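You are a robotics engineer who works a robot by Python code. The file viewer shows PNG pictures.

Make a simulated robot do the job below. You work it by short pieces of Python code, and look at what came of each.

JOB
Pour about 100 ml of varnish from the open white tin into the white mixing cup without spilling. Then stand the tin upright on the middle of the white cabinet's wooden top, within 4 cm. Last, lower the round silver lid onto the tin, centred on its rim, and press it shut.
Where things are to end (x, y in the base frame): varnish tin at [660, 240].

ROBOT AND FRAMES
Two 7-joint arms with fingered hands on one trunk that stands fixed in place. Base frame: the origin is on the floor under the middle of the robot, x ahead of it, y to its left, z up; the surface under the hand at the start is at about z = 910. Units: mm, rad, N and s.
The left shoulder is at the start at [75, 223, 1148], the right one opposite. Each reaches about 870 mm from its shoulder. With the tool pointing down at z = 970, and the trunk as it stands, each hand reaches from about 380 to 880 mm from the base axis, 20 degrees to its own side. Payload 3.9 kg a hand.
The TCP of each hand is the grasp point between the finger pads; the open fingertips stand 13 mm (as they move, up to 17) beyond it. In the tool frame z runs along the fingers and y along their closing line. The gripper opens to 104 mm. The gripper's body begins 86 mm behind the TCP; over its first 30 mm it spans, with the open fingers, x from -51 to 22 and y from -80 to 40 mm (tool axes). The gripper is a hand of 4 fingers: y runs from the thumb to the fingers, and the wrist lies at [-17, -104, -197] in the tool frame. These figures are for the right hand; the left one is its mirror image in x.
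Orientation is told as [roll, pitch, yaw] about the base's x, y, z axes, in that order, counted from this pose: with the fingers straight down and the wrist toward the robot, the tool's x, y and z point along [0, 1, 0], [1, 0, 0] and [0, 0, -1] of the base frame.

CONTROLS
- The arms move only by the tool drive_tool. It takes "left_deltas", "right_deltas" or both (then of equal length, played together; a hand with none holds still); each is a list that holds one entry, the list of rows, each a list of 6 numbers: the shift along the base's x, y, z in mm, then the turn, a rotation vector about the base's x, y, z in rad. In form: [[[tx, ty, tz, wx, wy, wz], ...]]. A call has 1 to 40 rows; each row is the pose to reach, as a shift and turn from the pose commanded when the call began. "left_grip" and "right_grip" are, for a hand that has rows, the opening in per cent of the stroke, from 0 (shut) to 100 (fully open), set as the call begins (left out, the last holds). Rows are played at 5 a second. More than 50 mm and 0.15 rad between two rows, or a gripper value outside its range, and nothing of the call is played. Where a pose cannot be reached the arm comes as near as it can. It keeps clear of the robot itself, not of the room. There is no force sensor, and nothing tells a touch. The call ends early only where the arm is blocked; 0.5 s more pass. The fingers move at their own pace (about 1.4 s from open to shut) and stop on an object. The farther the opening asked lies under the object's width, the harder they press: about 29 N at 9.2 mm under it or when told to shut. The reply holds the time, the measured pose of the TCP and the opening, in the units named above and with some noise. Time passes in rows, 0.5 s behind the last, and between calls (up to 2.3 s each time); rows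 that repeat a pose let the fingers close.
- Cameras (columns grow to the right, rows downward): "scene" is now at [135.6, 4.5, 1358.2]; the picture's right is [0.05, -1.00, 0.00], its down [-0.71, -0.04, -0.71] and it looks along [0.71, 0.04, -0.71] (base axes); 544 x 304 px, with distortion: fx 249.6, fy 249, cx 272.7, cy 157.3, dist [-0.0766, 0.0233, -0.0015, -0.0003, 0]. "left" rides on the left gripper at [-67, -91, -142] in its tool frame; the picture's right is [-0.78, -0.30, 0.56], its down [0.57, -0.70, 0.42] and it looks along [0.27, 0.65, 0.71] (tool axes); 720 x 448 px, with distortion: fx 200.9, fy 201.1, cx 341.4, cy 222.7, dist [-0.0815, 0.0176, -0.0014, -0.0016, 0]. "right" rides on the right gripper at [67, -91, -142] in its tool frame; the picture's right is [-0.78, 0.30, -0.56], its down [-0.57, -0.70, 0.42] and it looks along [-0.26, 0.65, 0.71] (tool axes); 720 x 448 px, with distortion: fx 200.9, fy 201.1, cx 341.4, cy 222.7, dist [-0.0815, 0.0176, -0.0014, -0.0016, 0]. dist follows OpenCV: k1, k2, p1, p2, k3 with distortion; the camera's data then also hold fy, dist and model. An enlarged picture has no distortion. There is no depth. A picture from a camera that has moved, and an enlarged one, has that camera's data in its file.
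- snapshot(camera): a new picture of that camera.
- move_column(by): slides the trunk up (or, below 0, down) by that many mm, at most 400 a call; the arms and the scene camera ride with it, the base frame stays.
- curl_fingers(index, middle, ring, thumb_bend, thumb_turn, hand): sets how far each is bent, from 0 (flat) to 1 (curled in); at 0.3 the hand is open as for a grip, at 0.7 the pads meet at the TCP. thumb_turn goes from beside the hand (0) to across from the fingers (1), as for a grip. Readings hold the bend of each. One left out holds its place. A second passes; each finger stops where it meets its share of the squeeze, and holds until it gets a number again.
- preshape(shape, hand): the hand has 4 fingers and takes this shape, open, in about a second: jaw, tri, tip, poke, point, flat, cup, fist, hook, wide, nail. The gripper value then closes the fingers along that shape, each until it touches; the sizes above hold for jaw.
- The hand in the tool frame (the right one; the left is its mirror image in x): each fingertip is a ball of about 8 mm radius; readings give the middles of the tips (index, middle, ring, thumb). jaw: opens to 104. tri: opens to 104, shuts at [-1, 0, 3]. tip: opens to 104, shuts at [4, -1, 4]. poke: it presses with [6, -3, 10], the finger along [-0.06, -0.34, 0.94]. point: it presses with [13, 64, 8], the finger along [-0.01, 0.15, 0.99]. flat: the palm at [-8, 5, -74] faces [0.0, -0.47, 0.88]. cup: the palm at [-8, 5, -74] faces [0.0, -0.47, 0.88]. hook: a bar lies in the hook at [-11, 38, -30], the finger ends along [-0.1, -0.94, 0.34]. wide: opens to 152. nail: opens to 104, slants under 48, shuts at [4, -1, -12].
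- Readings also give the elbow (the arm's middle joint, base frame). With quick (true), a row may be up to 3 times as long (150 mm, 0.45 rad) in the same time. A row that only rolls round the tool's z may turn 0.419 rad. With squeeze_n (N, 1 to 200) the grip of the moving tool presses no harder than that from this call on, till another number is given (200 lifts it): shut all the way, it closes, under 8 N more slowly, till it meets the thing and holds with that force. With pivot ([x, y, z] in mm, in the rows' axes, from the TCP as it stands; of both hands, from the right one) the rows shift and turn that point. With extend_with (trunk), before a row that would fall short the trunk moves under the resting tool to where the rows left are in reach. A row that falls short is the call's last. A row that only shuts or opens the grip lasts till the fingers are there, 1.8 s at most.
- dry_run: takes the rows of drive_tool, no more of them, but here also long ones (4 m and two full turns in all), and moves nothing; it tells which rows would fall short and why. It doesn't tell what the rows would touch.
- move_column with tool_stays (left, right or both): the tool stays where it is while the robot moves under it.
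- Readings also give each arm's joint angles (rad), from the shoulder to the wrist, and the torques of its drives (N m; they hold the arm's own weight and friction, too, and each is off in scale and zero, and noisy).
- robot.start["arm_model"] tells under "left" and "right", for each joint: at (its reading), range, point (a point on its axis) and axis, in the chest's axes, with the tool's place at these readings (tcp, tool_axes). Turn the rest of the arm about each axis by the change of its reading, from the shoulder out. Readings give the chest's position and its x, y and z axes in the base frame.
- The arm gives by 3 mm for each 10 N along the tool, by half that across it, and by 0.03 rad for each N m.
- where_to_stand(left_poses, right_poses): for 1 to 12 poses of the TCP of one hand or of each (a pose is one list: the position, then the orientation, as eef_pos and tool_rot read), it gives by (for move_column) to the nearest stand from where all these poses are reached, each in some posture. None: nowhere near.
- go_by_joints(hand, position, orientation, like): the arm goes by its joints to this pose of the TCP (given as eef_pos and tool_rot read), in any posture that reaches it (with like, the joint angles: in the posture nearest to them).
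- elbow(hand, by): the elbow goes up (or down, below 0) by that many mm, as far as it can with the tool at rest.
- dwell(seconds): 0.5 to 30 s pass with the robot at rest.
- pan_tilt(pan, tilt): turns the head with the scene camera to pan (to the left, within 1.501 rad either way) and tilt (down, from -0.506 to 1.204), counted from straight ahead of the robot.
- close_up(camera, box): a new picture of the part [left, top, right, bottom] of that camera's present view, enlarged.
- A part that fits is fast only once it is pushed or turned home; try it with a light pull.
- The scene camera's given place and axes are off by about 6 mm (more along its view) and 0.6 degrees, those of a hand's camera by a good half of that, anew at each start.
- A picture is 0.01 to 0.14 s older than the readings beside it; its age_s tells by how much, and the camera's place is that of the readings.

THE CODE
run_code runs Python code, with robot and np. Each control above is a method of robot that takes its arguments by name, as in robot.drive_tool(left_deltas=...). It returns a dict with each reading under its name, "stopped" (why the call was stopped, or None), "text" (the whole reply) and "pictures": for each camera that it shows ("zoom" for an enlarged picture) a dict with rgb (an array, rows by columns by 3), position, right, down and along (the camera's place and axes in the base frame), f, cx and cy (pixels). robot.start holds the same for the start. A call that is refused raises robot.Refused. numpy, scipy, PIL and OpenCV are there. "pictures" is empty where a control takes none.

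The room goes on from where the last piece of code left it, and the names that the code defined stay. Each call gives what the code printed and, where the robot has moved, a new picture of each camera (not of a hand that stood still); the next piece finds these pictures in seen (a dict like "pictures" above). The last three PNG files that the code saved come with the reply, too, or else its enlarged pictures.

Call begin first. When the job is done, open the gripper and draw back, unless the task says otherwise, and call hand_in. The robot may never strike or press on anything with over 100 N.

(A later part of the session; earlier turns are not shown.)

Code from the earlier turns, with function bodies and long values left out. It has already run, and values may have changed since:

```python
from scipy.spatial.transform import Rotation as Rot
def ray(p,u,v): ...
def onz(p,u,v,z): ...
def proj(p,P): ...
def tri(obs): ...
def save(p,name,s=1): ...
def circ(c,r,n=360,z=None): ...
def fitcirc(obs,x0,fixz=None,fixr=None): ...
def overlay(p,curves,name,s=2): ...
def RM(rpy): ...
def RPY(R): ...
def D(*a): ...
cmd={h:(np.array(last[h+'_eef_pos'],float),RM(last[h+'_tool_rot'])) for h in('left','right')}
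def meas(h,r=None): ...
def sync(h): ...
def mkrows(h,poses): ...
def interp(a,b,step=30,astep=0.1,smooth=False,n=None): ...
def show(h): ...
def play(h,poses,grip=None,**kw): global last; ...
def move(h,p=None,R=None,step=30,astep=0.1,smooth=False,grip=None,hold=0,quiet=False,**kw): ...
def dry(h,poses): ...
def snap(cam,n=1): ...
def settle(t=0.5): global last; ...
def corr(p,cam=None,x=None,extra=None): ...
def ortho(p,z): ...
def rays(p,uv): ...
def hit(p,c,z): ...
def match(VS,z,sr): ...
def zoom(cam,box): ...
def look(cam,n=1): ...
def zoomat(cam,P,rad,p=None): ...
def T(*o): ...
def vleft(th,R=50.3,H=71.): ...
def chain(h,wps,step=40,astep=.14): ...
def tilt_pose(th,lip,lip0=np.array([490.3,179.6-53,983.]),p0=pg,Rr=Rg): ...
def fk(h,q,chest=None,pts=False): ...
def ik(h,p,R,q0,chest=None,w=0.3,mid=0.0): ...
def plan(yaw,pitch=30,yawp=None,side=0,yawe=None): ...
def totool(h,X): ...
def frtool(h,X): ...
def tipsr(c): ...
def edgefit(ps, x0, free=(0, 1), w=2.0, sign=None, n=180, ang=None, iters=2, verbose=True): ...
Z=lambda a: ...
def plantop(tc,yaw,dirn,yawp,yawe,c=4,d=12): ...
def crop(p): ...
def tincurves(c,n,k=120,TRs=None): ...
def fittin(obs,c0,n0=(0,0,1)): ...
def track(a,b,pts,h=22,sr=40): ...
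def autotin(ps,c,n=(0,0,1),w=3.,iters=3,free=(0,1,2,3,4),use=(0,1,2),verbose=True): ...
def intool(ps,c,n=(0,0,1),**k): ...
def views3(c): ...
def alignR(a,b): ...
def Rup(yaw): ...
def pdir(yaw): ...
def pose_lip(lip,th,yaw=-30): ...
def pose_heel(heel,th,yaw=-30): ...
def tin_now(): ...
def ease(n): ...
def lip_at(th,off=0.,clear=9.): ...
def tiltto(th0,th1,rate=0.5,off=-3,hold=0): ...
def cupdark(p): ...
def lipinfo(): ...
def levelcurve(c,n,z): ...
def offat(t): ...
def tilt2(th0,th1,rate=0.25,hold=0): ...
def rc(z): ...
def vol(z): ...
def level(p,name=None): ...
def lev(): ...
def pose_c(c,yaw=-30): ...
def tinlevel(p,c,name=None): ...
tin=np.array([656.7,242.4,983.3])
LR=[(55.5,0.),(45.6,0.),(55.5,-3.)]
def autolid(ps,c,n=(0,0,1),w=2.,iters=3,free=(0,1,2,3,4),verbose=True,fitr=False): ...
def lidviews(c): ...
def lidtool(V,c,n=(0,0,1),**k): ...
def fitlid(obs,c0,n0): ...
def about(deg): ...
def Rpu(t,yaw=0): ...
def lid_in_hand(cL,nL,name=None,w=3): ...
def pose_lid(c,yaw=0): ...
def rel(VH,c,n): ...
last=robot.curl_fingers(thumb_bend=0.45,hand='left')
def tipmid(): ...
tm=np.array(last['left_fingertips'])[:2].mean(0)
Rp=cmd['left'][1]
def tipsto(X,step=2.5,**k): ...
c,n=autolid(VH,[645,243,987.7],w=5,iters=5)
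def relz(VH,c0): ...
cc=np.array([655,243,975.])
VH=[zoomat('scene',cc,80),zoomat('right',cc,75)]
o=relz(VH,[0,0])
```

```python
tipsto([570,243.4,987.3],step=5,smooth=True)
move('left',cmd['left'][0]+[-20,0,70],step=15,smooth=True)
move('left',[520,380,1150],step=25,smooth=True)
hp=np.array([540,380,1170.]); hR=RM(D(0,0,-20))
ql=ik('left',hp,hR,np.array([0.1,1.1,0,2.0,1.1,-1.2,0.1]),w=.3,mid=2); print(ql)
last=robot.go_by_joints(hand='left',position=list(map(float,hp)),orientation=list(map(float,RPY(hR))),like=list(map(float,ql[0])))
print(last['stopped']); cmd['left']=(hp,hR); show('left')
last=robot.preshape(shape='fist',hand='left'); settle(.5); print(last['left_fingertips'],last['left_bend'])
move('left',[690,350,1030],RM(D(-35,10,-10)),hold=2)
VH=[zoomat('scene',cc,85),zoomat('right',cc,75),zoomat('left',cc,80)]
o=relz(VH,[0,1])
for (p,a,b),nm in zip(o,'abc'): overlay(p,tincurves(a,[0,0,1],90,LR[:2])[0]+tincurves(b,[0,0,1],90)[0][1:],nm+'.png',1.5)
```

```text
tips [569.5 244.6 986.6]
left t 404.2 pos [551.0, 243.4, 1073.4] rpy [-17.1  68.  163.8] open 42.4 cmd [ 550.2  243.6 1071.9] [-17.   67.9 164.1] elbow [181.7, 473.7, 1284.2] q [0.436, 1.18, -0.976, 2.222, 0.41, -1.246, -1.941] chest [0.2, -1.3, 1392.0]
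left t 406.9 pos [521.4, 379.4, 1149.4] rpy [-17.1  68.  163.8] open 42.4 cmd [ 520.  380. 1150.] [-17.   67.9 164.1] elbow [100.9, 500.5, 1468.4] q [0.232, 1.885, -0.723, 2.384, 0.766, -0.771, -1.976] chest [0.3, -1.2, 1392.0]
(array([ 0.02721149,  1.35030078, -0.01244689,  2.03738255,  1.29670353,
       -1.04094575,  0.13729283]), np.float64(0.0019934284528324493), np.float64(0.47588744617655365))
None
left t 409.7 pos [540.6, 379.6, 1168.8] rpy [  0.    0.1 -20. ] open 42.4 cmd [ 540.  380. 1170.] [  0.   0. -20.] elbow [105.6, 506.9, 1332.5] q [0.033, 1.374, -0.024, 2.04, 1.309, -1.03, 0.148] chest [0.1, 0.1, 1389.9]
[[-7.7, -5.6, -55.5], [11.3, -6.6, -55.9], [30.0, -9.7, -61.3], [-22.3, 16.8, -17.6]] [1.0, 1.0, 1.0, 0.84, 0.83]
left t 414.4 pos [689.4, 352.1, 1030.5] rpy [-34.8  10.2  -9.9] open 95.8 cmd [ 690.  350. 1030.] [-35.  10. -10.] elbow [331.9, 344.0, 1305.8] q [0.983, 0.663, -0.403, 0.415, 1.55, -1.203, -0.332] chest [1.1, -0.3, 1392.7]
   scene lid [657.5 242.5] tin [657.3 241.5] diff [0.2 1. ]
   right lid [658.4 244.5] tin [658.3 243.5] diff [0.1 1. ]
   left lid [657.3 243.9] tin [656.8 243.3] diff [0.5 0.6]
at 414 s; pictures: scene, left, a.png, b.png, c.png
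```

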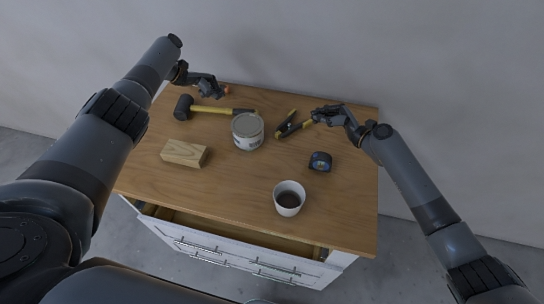

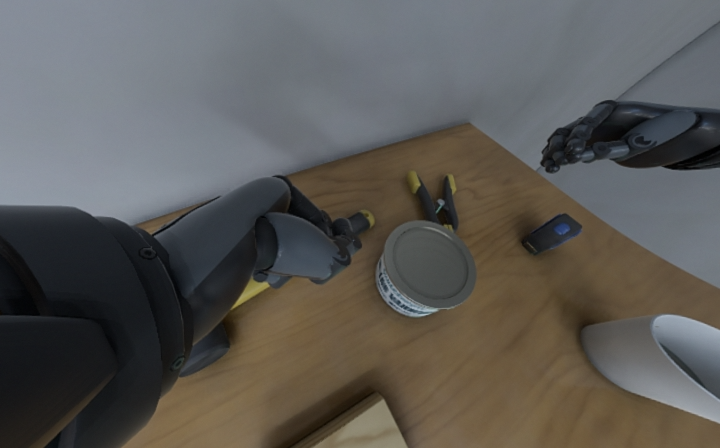

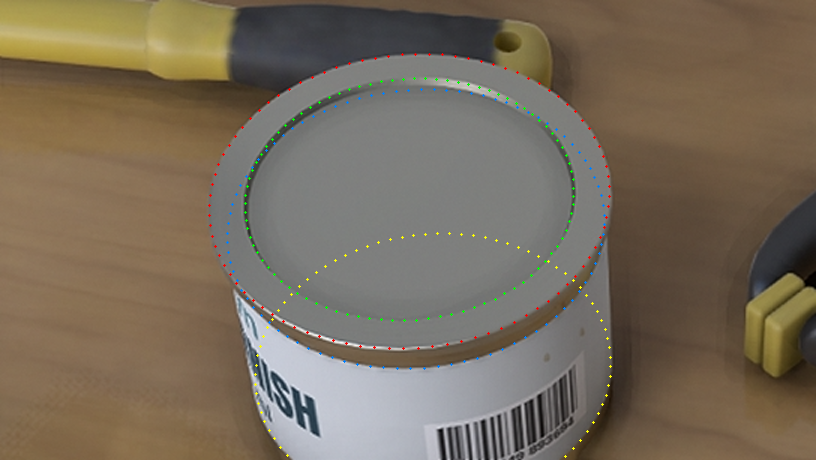

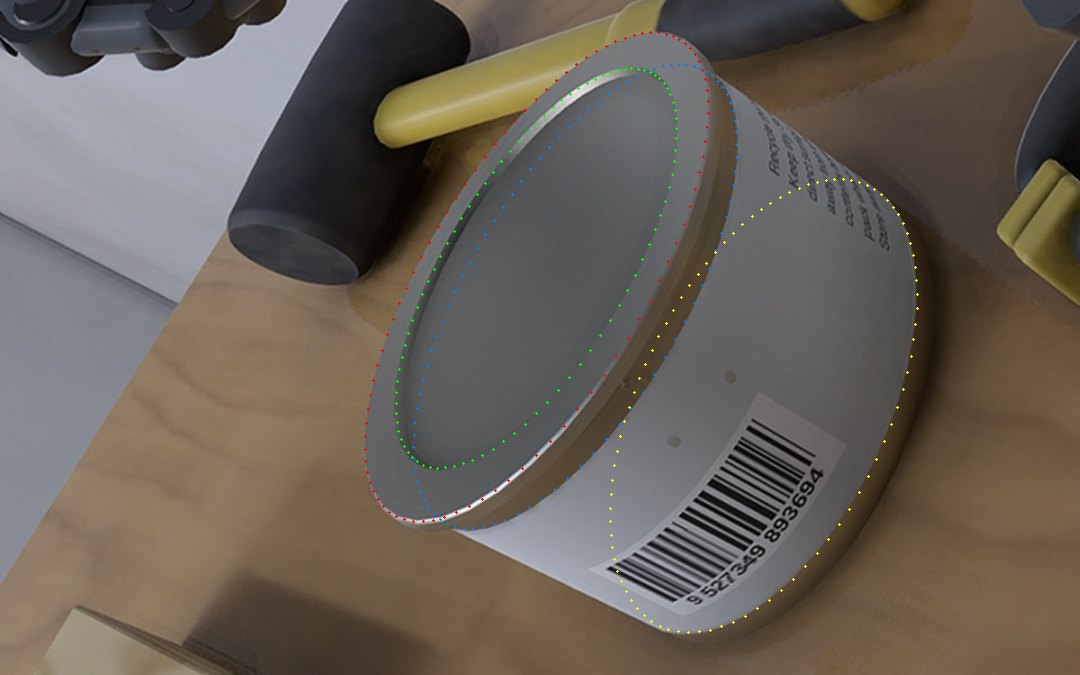

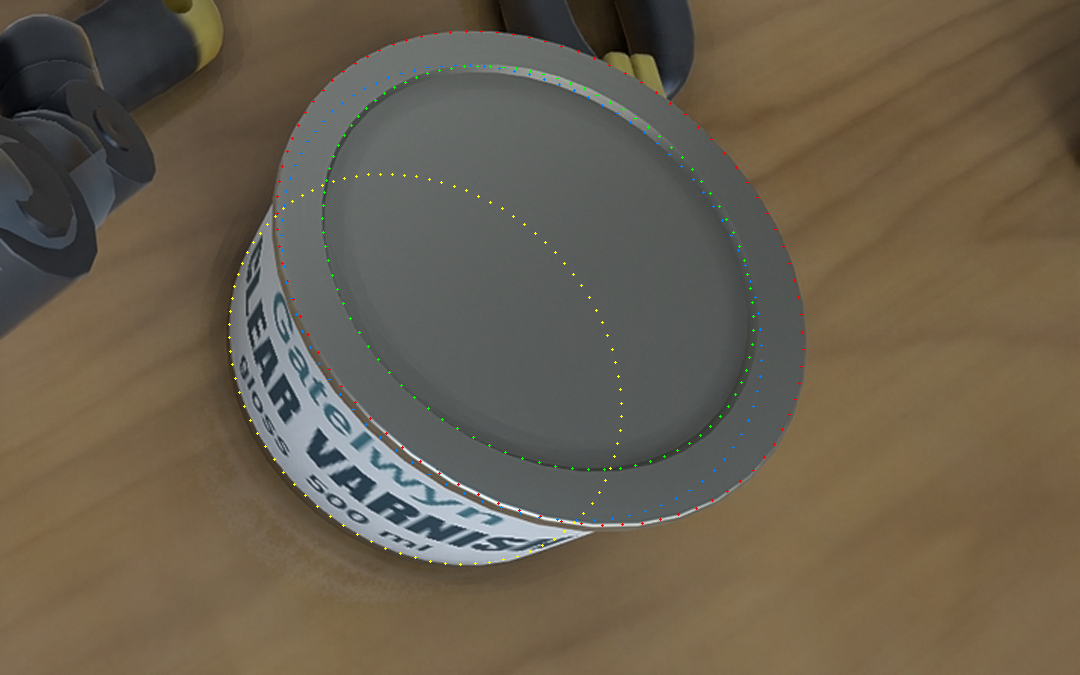

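```python
last=robot.curl_fingers(index=1,middle=1,ring=1,thumb_bend=0.2,thumb_turn=0.25,hand='left'); settle(.5); print(last['left_fingertips'],last['left_bend'])
Rp=RM(D(0,0,-10))
move('left',[660,300,1060],Rp,step=20,smooth=True)
move('left',[640,235,1005],Rp,step=15,smooth=True,hold=2)
print(frtool('left',last['left_fingertips']).round(1),last['left_joint torques'])
c2=np.array([655,240,1025.]); VH=[zoomat('scene',c2,80),zoomat('right',c2,65)]
save(VH[0],'a.png',2); save(VH[1],'b.png',1.5)
```

```text
[[-7.9, -5.6, -57.2], [11.3, -6.6, -55.9], [30.0, -9.7, -61.3], [-62.9, -59.1, -17.1]] [1.0, 1.0, 1.0, 0.4, 0.55]
left t 418.5 pos [659.7, 299.9, 1058.9] rpy [  0.1   0.  -10. ] open 85.1 cmd [ 660.  300. 1060.] [ -0.   0. -10.] elbow [220.5, 430.9, 1252.5] q [0.515, 0.93, -0.585, 1.62, 0.798, -0.983, 0.426] chest [1.0, -0.5, 1392.7]
left t 421.0 pos [641.1, 234.5, 1003.0] rpy [  0.1   0.  -10. ] open 85.0 cmd [ 640.  235. 1005.] [  0.   0. -10.] elbow [221.5, 406.4, 1218.4] q [0.466, 0.808, -0.691, 1.635, 0.578, -0.946, 0.585] chest [0.8, -0.5, 1392.7]
[[ 634.2  227.6 1060.2]
 [ 636.6  246.7 1058.9]
 [ 636.8  265.7 1064.3]
 [ 573.7  148.8 1054. ]] [13.46, 6.46, 7.72, 6.06, -0.9, 0.59, -0.1]
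at 421 s; pictures: scene, left, a.png, b.png
```

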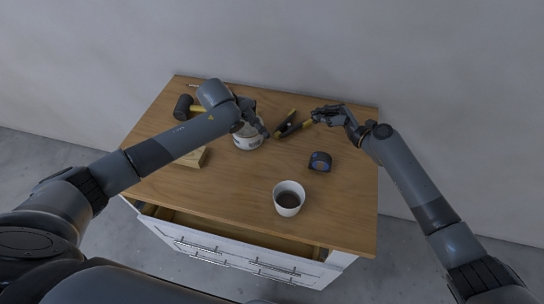

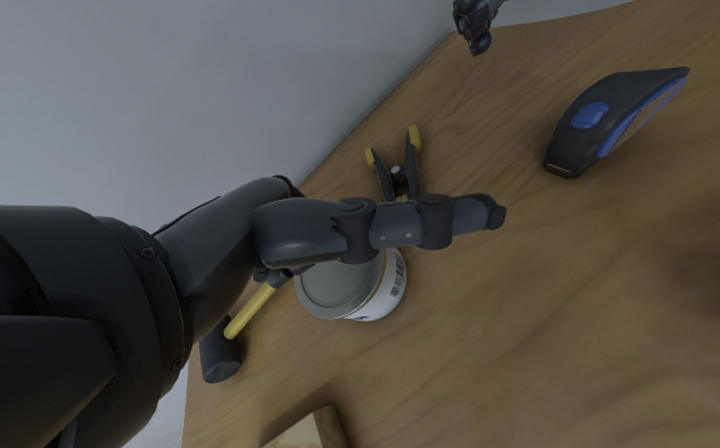

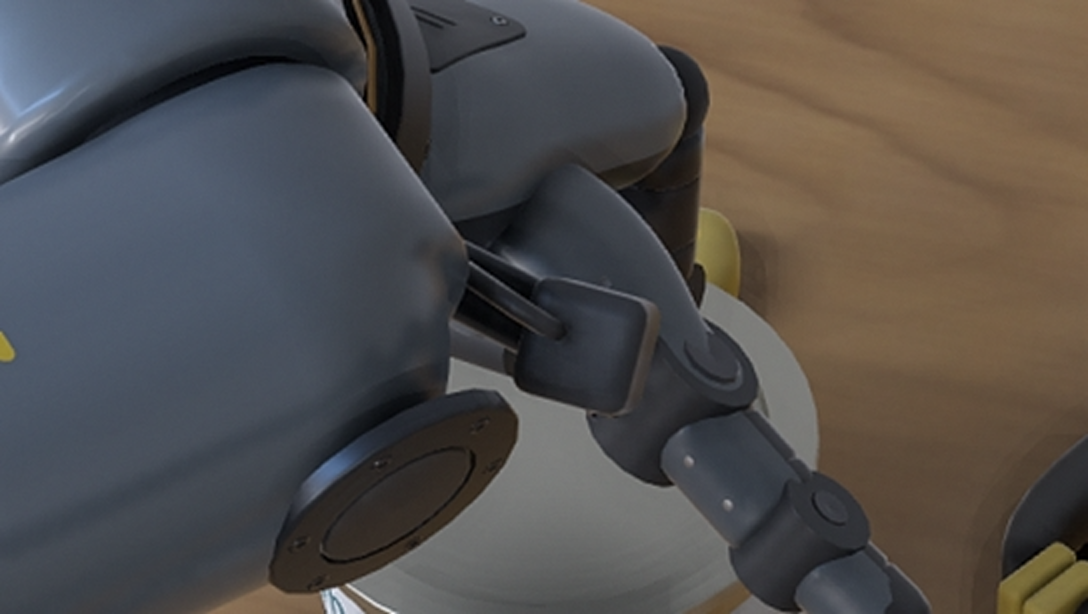

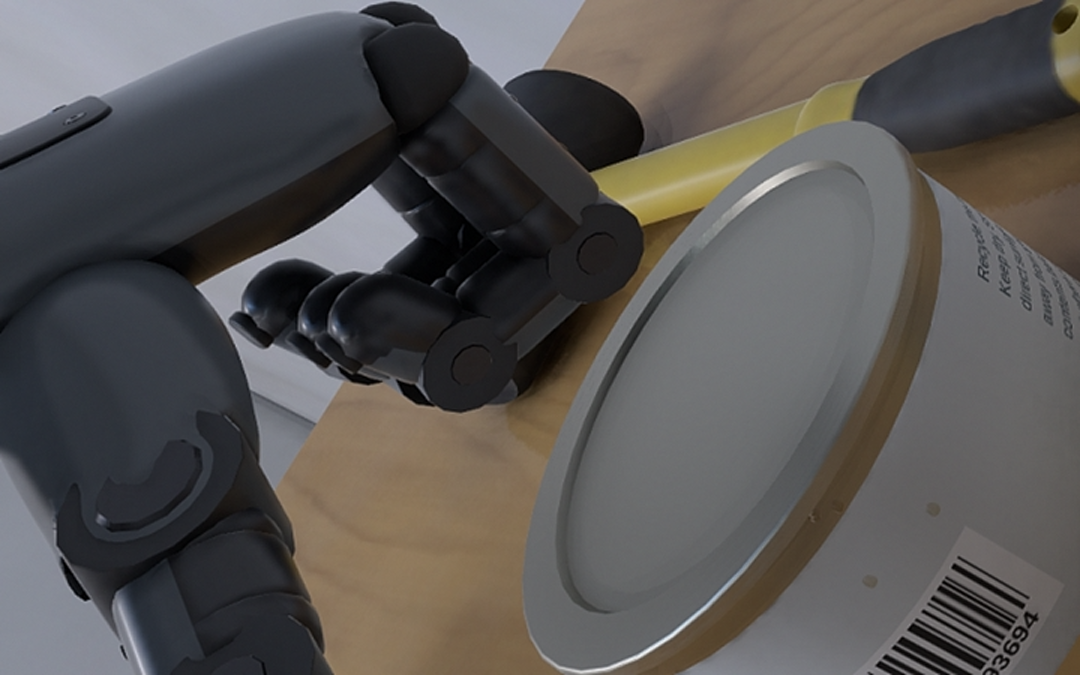

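```python
pp,RR=meas('left'); cam=VH[1]
for nm,uv,xt in[('idx pip',(597,254),-19),('idx dip',(472,366),-17)]:
    dd=ray(cam,(uv[0]+.5)/1.5-.5,(uv[1]+.5)/1.5-.5); o_=(cam['position']-pp)@RR; dl=dd@RR
    print(nm,(o_+dl*(xt-o_[0])/dl[0]).round(1))
def jac(h,q):
    p,R=fk(h,q); J=np.zeros((6,7))
    for i in range(7):
        q2=np.array(q,float); q2[i]+=1e-4; p2,R2=fk(h,q2)
        J[:3,i]=(p2-p)/1e-4/1000; J[3:,i]=Rot.from_matrix(R2@R.T).as_rotvec()/1e-4
    return J
def force(tau0):
    J=jac('left',last['left_joint angles'])[:3]; dt=np.array(last['left_joint torques'])-tau0
    return -np.linalg.lstsq(J.T,dt,rcond=None)[0]
kn=np.array([4,15,-20.]); tinh=np.array([657.5,243.,987.7])
pz=tinh-Rp@kn; print(pz)
move('left',pz+[0,0,22],Rp,step=5,hold=1)
move('left',pz+[0,0,12],Rp,step=3,hold=1); tau0=np.array(last['left_joint torques']); print(tau0)
for dz in(8,5,2,-1,-4,-7):
    move('left',pz+[0,0,dz],step=1.5,hold=1,quiet=True); f=force(tau0); give=last['left_eef_pos'][2]-cmd['left'][0][2]
    print(dz,last['left_eef_pos'],'give',round(give,1),'F',f.round(1))
    if f[2]>8 or give>3.5: break
c2=np.array([655,240,995.]); VH=[zoomat('scene',c2,80),zoomat('right',c2,70)]
save(VH[1],'b.png',1.5); dz_now=dz
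```

```text
idx pip [-19.   18.6 -33.6]
idx dip [-17.   -5.7 -41. ]
[642.03329099 241.66549165 967.7       ]
left t 422.2 pos [641.5, 241.1, 989.5] rpy [  0.1   0.  -10. ] open 85.0 cmd [642.  241.7 989.7] [  0.   0. -10.] elbow [217.4, 404.7, 1213.7] q [0.461, 0.798, -0.696, 1.593, 0.578, -0.909, 0.567] chest [1.0, -0.5, 1392.7]
left t 423.2 pos [642.6, 241.8, 980.3] rpy [  0.1   0.  -10. ] open 85.0 cmd [642.  241.7 979.7] [  0.   0. -10.] elbow [217.0, 401.8, 1212.7] q [0.459, 0.784, -0.705, 1.564, 0.569, -0.887, 0.562] chest [1.0, -0.6, 1392.7]
[13.31  5.61  7.77  5.92 -0.96  0.66 -0.1 ]
8 [643.0, 241.7, 975.6] give -0.1 F [ 0.6  0.4 -0.7]
5 [642.2, 241.3, 973.2] give 0.5 F [-0.4  0.3 -0. ]
2 [641.2, 241.2, 969.6] give -0.1 F [ 1.1  0.3 -0.9]
-1 [641.7, 242.2, 968.4] give 1.7 F [-1.6  0.9  1.7]
-4 [641.8, 242.5, 967.9] give 4.2 F [1.6 0.  2.7]
at 427 s; pictures: scene, left, b.png
```

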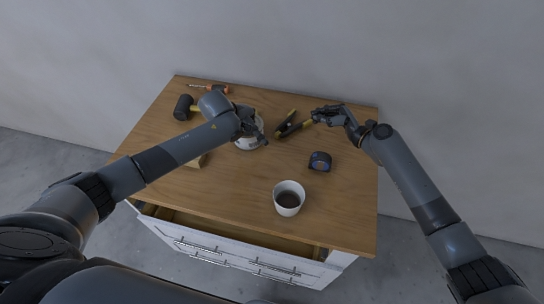

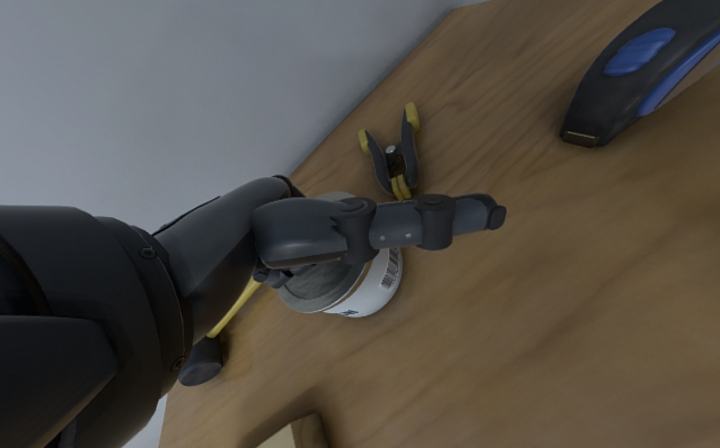

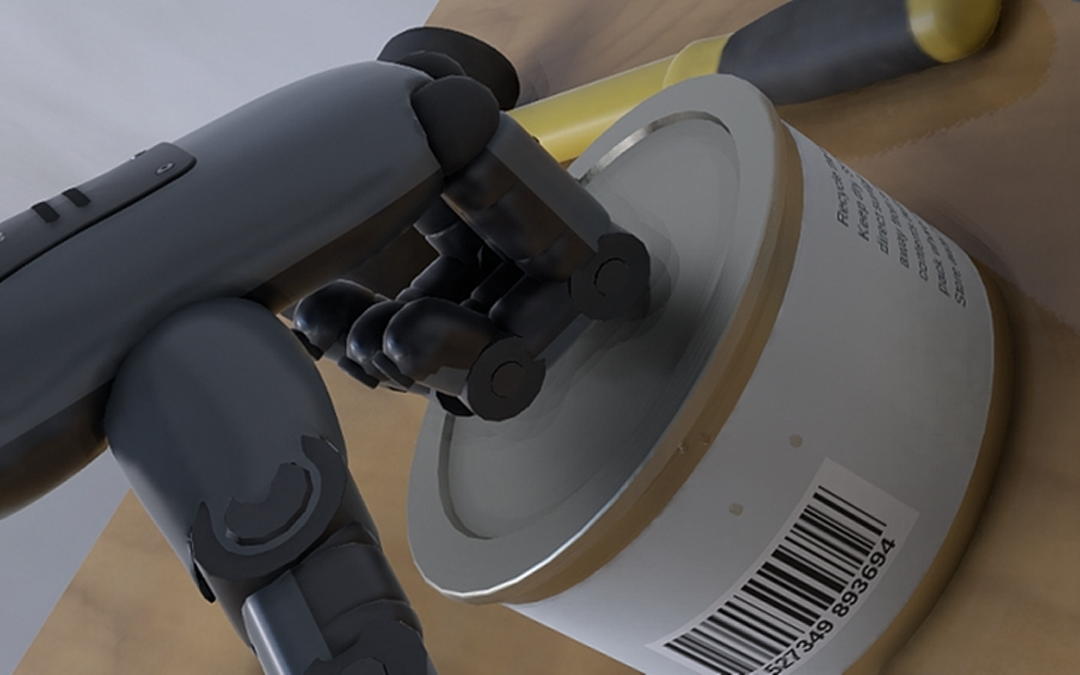

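```python
RB_=[255,285,340,380]
def seat(tag=''):
    p=zoom('right',RB_)
    b,_=autotin([p],[658,244,983.3],free=(0,1),use=(1,2),w=3,verbose=False)
    a,_=autolid([p],[b[0],b[1]+1,987.7],free=(0,1),w=3,verbose=False,iters=4)
    print('     seat',tag,'tin',b[:2].round(1),'diff',(a-b)[:2].round(2)); return p
s0=seat(); ims=[s0['rgb']]
for dz in(-7,-10,-13,-16):
    ok=move('left',pz+[0,0,dz],step=1.0,hold=1,quiet=True); f=force(tau0); give=last['left_eef_pos'][2]-cmd['left'][0][2]
    print(dz,last['left_eef_pos'],np.degrees(last['left_tool_rot']).round(1),'give',round(give,1),'F',f.round(1),last['left_bend'],last['chest position'])
    ims.append(seat()['rgb'])
    if not ok or abs(f[2])>60: break
save(np.hstack([ims[0][:,120:600],ims[-1][:,120:600]]),'a.png',1.5)
```

```text
seat  tin [656.3 245.2] diff [0.17 0.97]
-7 [643.4, 241.4, 966.8] [ 0.3 -0.7 -9.9] give 6.1 F [-3.3  1.2 10.4] [1.0, 1.0, 1.0, 0.17, 0.24] [-0.9, -0.7, 1393.1]
     seat  tin [656.4 244.7] diff [0.16 0.95]
-10 [642.9, 241.4, 966.3] [ 0.3 -1.  -9.9] give 8.6 F [-0.9  1.8 14.4] [1.0, 1.0, 1.0, 0.17, 0.24] [-2.3, -1.4, 1392.2]
     seat  tin [656.3 245.1] diff [0.46 0.95]
-13 [645.3, 240.0, 966.4] [  0.5  -1.5 -10.1] give 11.7 F [ 2.5  0.3 15.5] [1.0, 1.0, 1.0, 0.16, 0.24] [-2.4, -1.6, 1392.2]
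     seat  tin [656.6 245.1] diff [0.32 0.16]
-16 [645.6, 240.0, 966.2] [  0.3  -1.5 -10.1] give 14.5 F [ 4.1  0.3 18.8] [1.0, 1.0, 1.0, 0.16, 0.24] [-3.5, -1.2, 1392.8]
     seat  tin [656.9 244.4] diff [ 0.03 -0.07]
at 431 s; pictures: scene, a.png
```

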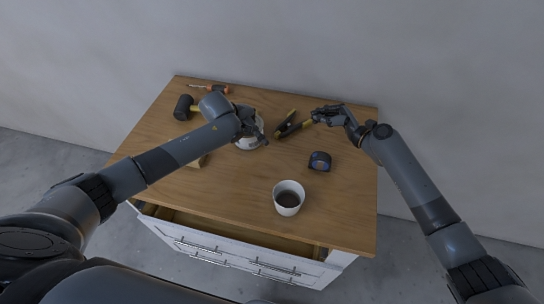

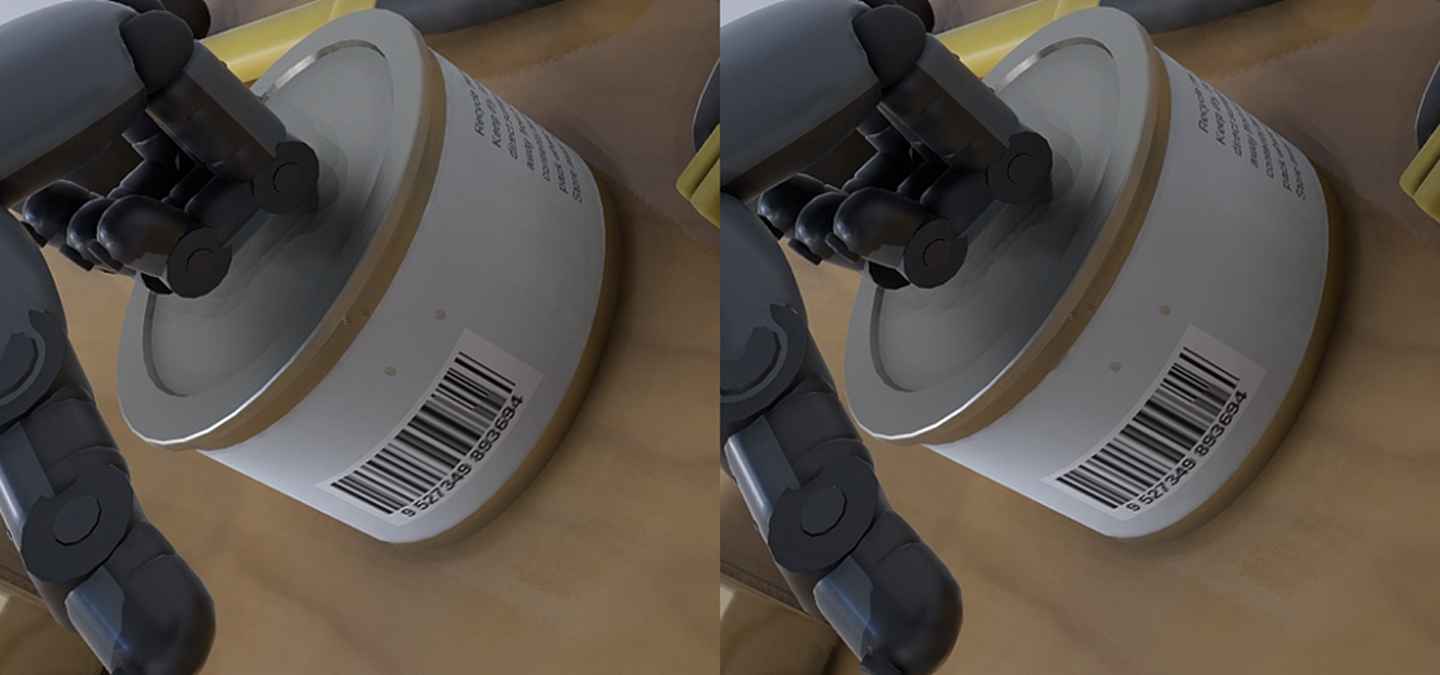

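```python
for dz in(-19,-22):
    ok=move('left',pz+[0,0,dz],step=1.0,hold=2,quiet=True); f=force(tau0); give=last['left_eef_pos'][2]-cmd['left'][0][2]
    print(dz,last['left_eef_pos'],np.degrees(last['left_tool_rot']).round(1),'give',round(give,1),'F',f.round(1),last['left_joint torques'])
    seat()
    if not ok or abs(f[2])>55 or give>21: break
settle(1); seat()
move('left',pz+[0,0,4],Rp,step=2.5,hold=1); move('left',pz+[0,0,60],Rp,step=12,smooth=True)
move('left',[680,350,1040],RM(D(-35,10,-10)),step=20,hold=2)
s1=seat('free')
VH=[zoomat('scene',cc,85),zoomat('right',cc,75),zoomat('left',cc,80)]
o=relz(VH,[0,0])
save(np.hstack([s0['rgb'][:,120:600],s1['rgb'][:,120:600]]),'a.png',1.5); save(VH[0],'b.png',1.5); save(VH[2],'c.png',1.5)
```

```text
-19 [646.2, 239.4, 965.2] [  0.6  -1.9 -10. ] give 16.5 F [ 2.5  2.2 25.1] [-1.17, 1.78, -2.59, -0.11, 1.66, -2.19, -0.13]
     seat  tin [656.8 244.3] diff [ 0.04 -0.18]
-22 [646.2, 239.4, 963.9] [  0.6  -2.2 -10. ] give 18.2 F [ 5.2  1.6 27.6] [-3.67, 2.02, -4.33, -1.06, 2.28, -2.74, -0.19]
     seat  tin [657.6 244.8] diff [0.52 0.44]
     seat  tin [657.5 244.6] diff [0.53 0.36]
left t 437.2 pos [642.3, 240.6, 971.2] rpy [  0.1   0.  -10. ] open 85.0 cmd [642.  241.7 971.7] [  0.   0. -10.] elbow [216.3, 398.7, 1208.9] q [0.452, 0.768, -0.705, 1.545, 0.557, -0.874, 0.557] chest [0.1, -1.0, 1392.3]
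left t 439.2 pos [642.5, 240.6, 1027.8] rpy [  0.1   0.  -10. ] open 85.0 cmd [ 642.   241.7 1027.7] [  0.   0. -10.] elbow [224.0, 411.5, 1223.9] q [0.478, 0.831, -0.653, 1.67, 0.618, -0.993, 0.562] chest [0.1, -0.8, 1392.3]
left t 441.5 pos [678.8, 349.5, 1038.9] rpy [-35.1  10.1  -9.9] open 85.4 cmd [ 680.  350. 1040.] [-35.  10. -10.] elbow [299.6, 377.5, 1284.3] q [0.827, 0.754, -0.403, 0.73, 1.566, -1.196, -0.178] chest [0.3, -0.7, 1392.3]
     seat free tin [654.5 245.5] diff [0.29 0.5 ]
   scene lid [655.2 243.1] tin [654.9 243.1] diff [ 0.3 -0. ]
   right lid [654.8 245.9] tin [654.6 245.3] diff [0.2 0.6]
   left lid [655.3 244.4] tin [654.2 241.5] diff [1.1 3. ]
at 441 s; pictures: scene, left, a.png, b.png, c.png
```

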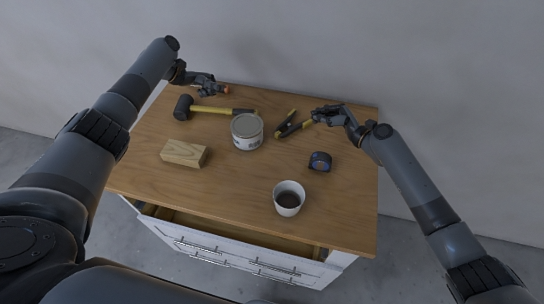

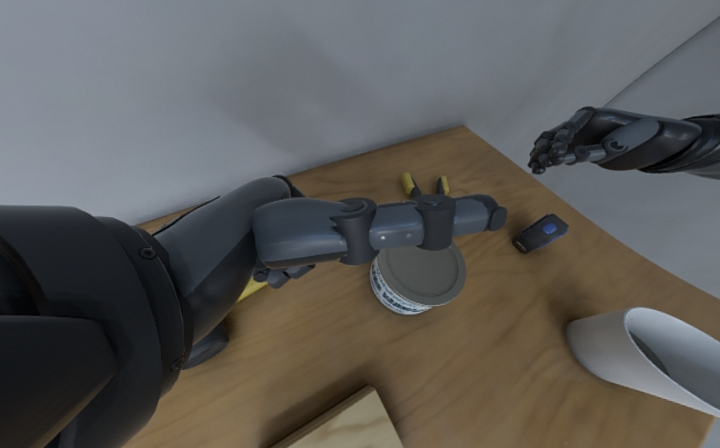

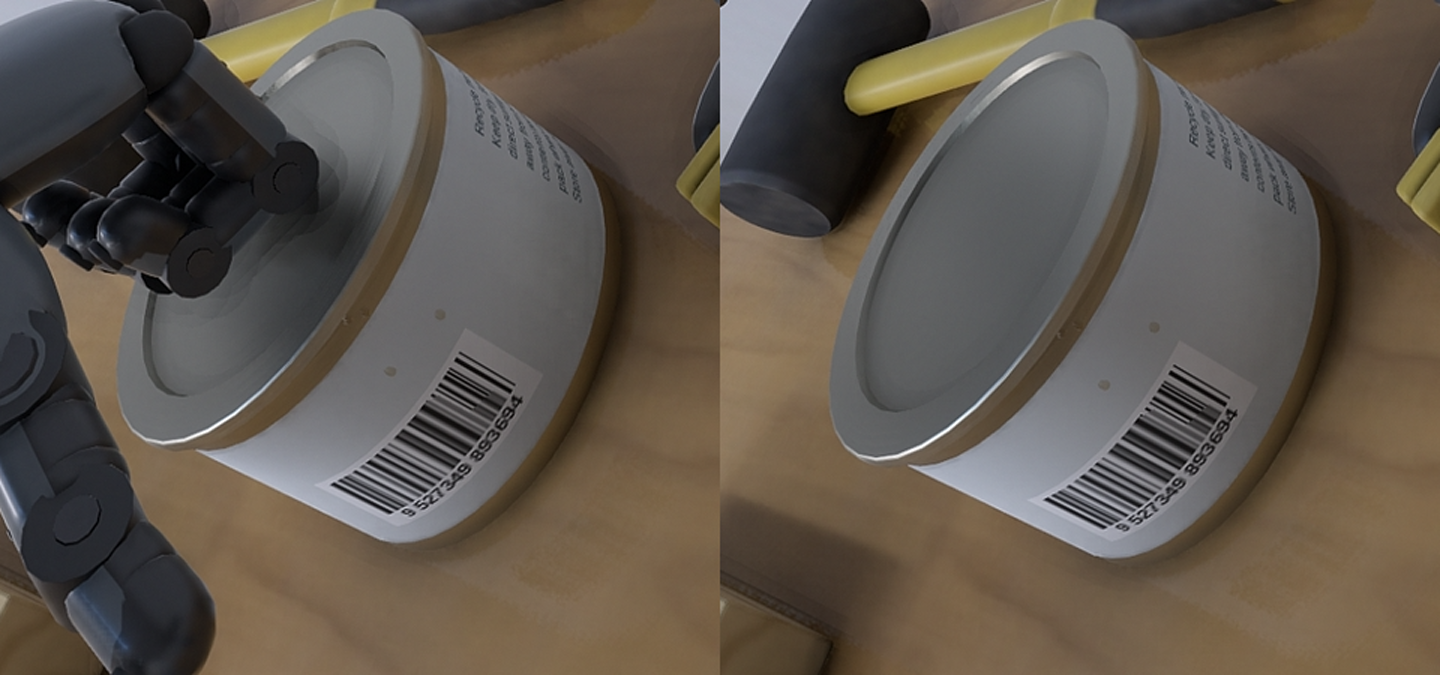

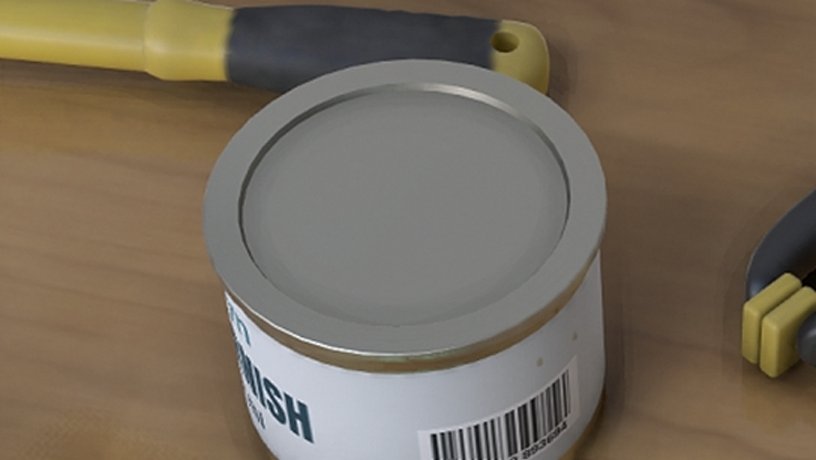

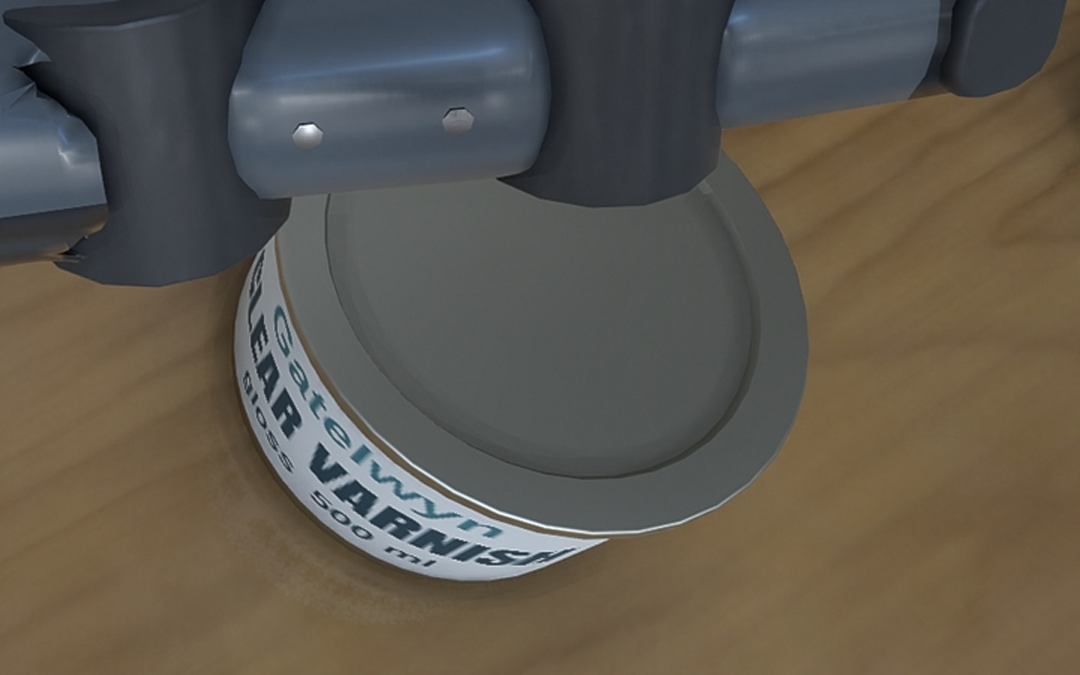

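```python
move('left',[655,335,1050],RM(D(0,0,-10)),step=20)
last=robot.preshape(shape='poke',hand='left'); settle(1); print(last['left_fingertips'],last['left_bend'])
Rp=cmd['left'][1]; ti=np.array(last['left_fingertips'][0])
def tipto(X,step=2.5,**k):
    move('left',np.array(X,float)-Rp@ti,Rp,step=step,quiet=True,**k); print('tips',frtool('left',last['left_fingertips']).round(1).tolist())
tipto([655,322,1015],step=10,hold=1)
c2=np.array([650,290,1010.]); save(zoomat('scene',c2,110),'a.png',1.5); save(zoomat('right',c2,90),'b.png',1.5)
```

```text
left t 443.2 pos [654.5, 334.9, 1050.0] rpy [ 0.2  0.1 -9.9] open 85.4 cmd [ 655.  335. 1050.] [ -0.   0. -10.] elbow [211.0, 444.7, 1262.3] q [0.494, 0.998, -0.593, 1.592, 0.874, -0.916, 0.372] chest [-0.4, -0.0, 1392.0]
[[-6.2, -9.8, -0.8], [11.3, -3.3, -46.4], [30.9, -6.6, -54.4], [-17.0, -0.7, -34.1]] [0.74, 0.93, 0.95, 1.0, 0.85]
tips [[654.9, 322.7, 1016.0], [664.3, 338.8, 1061.6], [664.4, 358.7, 1069.6], [662.0, 310.5, 1049.3]]
at 447 s; pictures: scene, left, a.png, b.png
```

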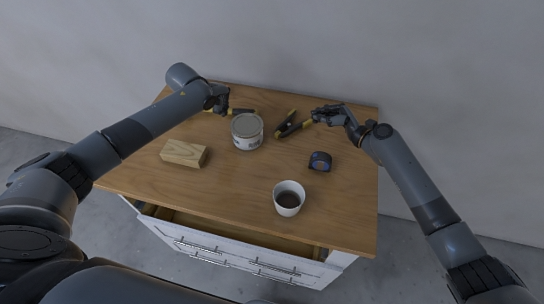

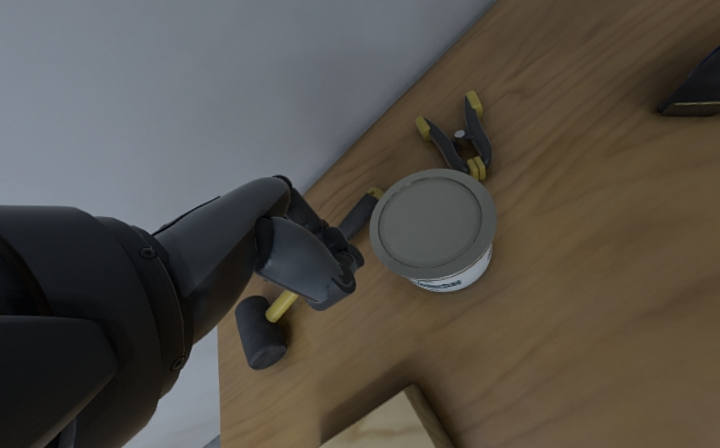

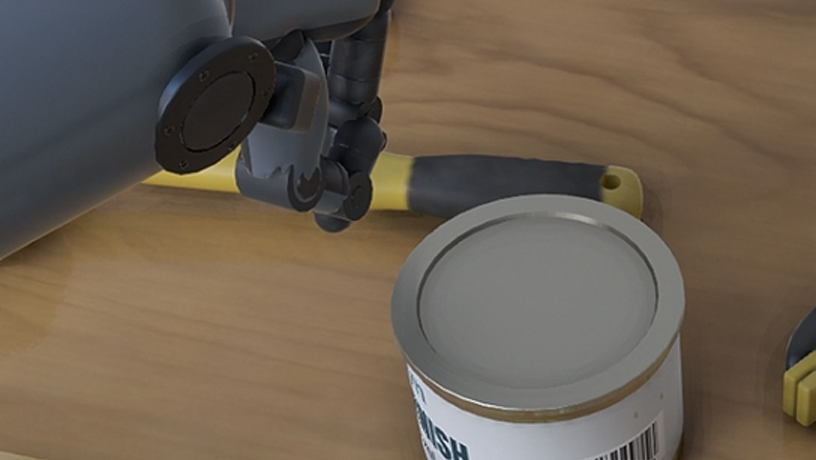

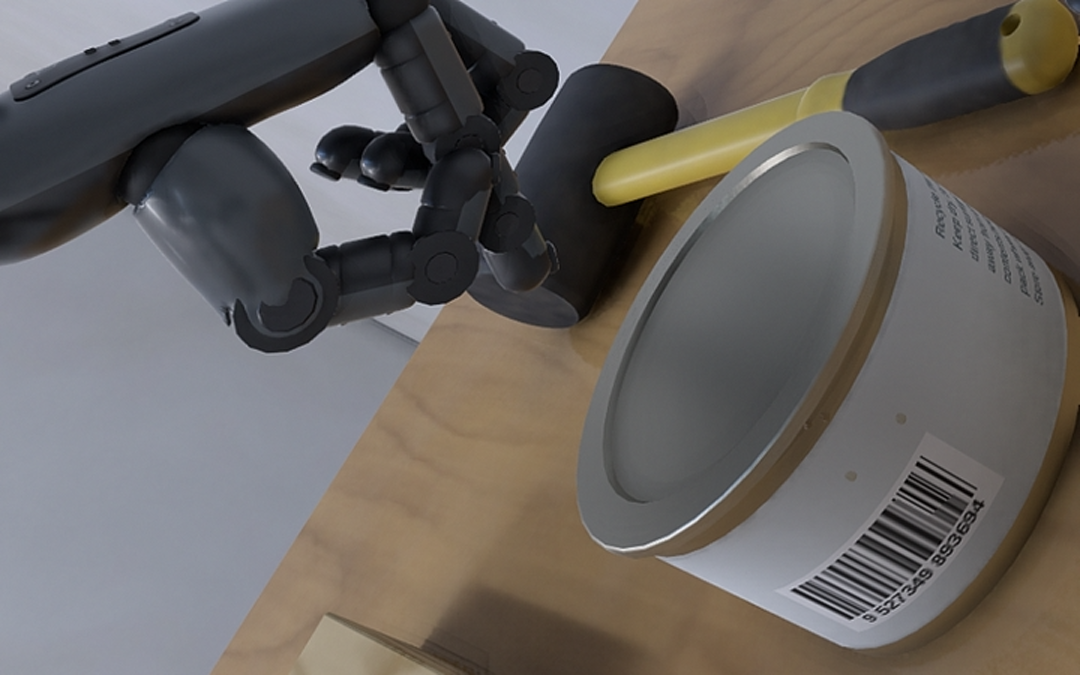

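```python
def seat2():
    out=[]
    for p in(zoomat('scene',cc,85),zoom('right',RB_)):
        b,_=autotin([p],[655,243,983.3],free=(0,1),use=(1,2),w=4,verbose=False,iters=4)
        a,_=autolid([p],[b[0],b[1],987.7],free=(0,1),w=3,verbose=False,iters=4)
        out.append((p['cam'],b[:2].round(1).tolist(),(a-b)[:2].round(2).tolist()))
    print('    tin, lid-tin:',out); return out
tipto([654.5,316,986.5],step=6,hold=1); o=seat2(); y0=o[0][1][1]
for y in(310,308,306.5,305,303.5,302,300.5):
    tipto([654.5,y,986.5],step=0.8,hold=1); o=seat2()
    if abs(o[0][2][1])>1.3 or y0-o[0][1][1]>3: break
save(zoomat('scene',cc+[0,25,0],85),'a.png',1.5); save(zoomat('left',cc+[0,25,0],70),'b.png',1.5)
```

```text
tips [[653.8, 316.4, 986.2], [663.3, 332.5, 1031.8], [663.4, 352.4, 1039.8], [660.9, 304.2, 1019.5]]
    tin, lid-tin: [('scene', [654.6, 243.0], [0.52, -0.03]), ('right', [654.0, 246.1], [0.28, 0.53])]
tips [[654.2, 310.9, 984.8], [663.6, 326.9, 1030.4], [663.7, 346.8, 1038.5], [661.3, 298.6, 1018.1]]
    tin, lid-tin: [('scene', [654.6, 243.1], [0.51, -0.09]), ('right', [654.2, 245.9], [0.33, 0.58])]
tips [[656.3, 309.5, 987.5], [665.4, 324.9, 1032.5], [665.5, 344.8, 1040.5], [663.0, 296.6, 1020.2]]
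    tin, lid-tin: [('scene', [654.6, 243.0], [0.48, -0.07]), ('right', [654.1, 246.1], [0.43, 0.75])]
tips [[656.1, 307.2, 986.5], [664.4, 323.0, 1032.7], [664.5, 342.9, 1040.7], [662.2, 294.2, 1019.6]]
    tin, lid-tin: [('scene', [655.1, 241.2], [0.56, -0.08]), ('right', [654.6, 244.3], [0.48, 0.48])]
tips [[663.3, 304.6, 983.4], [664.7, 321.5, 1031.6], [664.8, 341.4, 1039.6], [663.3, 292.9, 1020.1]]
    tin, lid-tin: [('scene', [656.3, 238.7], [0.47, -0.07]), ('right', [655.8, 241.9], [0.52, 0.6])]
at 455 s; pictures: scene, left, a.png, b.png
```

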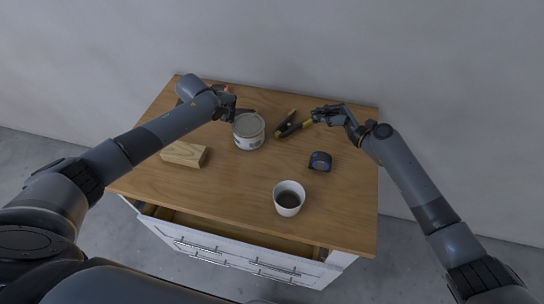

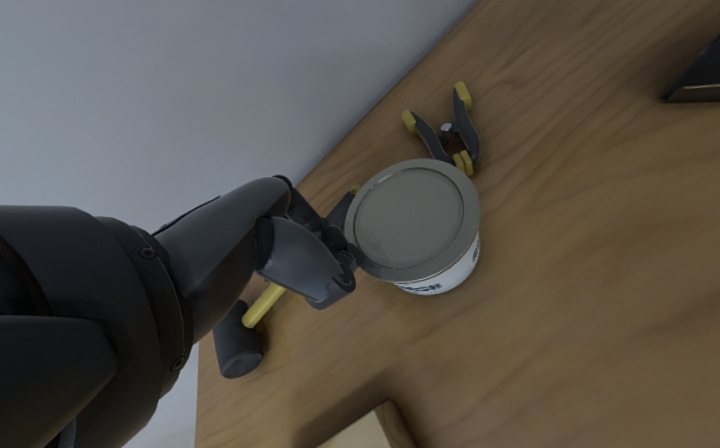

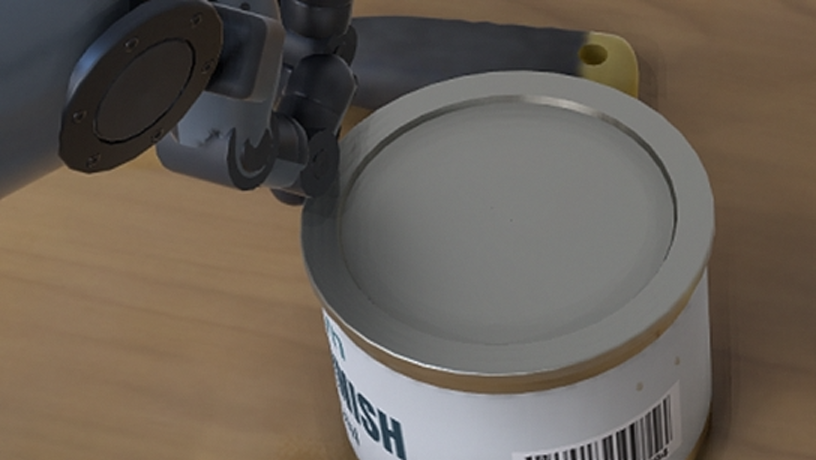

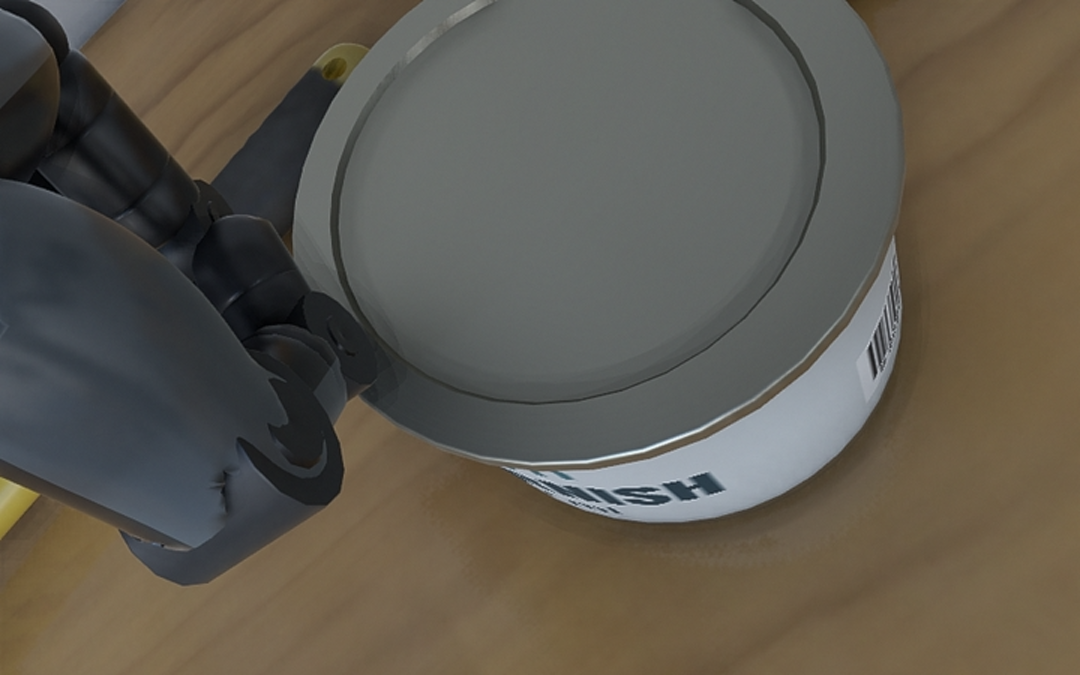

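```python
print(cmd['left'][0] if isinstance(cmd['left'],(list,tuple)) else cmd['left'])
print(cmd['right'][0] if isinstance(cmd['right'],(list,tuple)) else cmd['right'])
tipto([654.5,330,987])
show('left')
```

```text
[665.22773468 309.40405593 985.7       ]
[ 670.   30. 1070.]
tips [[654.8, 330.3, 986.3], [664.3, 346.3, 1031.3], [664.5, 366.2, 1039.4], [661.1, 317.8, 1019.5]]
left t 457.5 pos [665.6, 334.7, 984.9] rpy [  0.1   0.1 -10. ] open 0.0 cmd [665.2 334.4 986.2] [ -0.   0. -10.] elbow [224.6, 418.6, 1236.5] q [0.506, 0.88, -0.653, 1.407, 0.827, -0.799, 0.314] chest [0.0, 0.1, 1392.0]
at 458 s; pictures: scene, left
```

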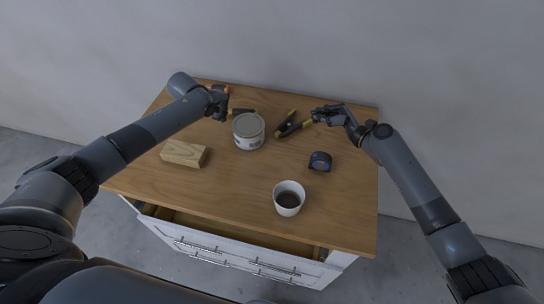

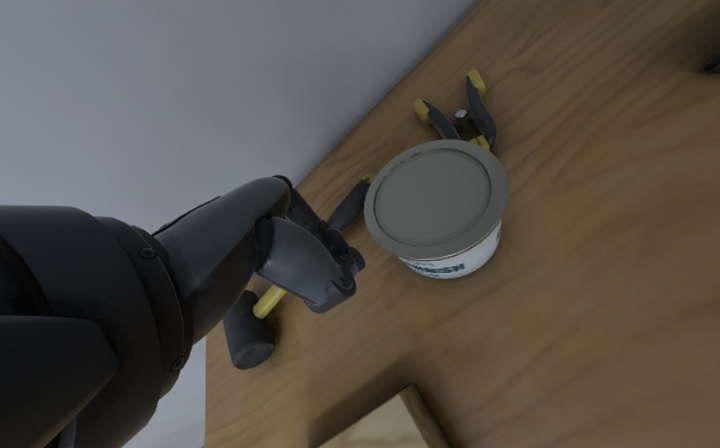

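```python
move('left',np.array([660,345,1110.]),Rp,step=20,quiet=True)
show('left')
settle(1)
seat2()
p=zoomat('scene',[655,242,955],90); save(p,'fin_scene',1)
p=zoomat('right',[655,242,955],90); save(p,'fin_right',1)
p=zoomat('left',[655,242,955],90); save(p,'fin_left',1)
```

```text
left t 459.4 pos [660.5, 345.4, 1109.3] rpy [ 0.1  0.1 -9.9] open 0.0 cmd [ 660.  345. 1110.] [ -0.   0. -10.] elbow [215.7, 452.3, 1286.1] q [0.552, 1.068, -0.539, 1.637, 0.974, -1.011, 0.349] chest [0.0, -0.1, 1392.0]
    tin, lid-tin: [('scene', [656.3, 238.7], [0.36, 0.09]), ('right', [655.8, 241.6], [0.67, 1.05])]
Traceback (most recent call last):
  File "code84", line 5, in <module>
    p=zoomat('scene',[655,242,955],90); save(p,'fin_scene',1)
                                        ~~~~^^^^^^^^^^^^^^^^^
  File "code2", line 31, in save
    Image.fromarray(im).save(name)
    ~~~~~~~~~~~~~~~~~~~~~~~~^^^^^^
ValueError: unknown file extension:
at 460 s; pictures: scene, left, 850_zoom.png, 851_zoom.png, 853_zoom.png
```

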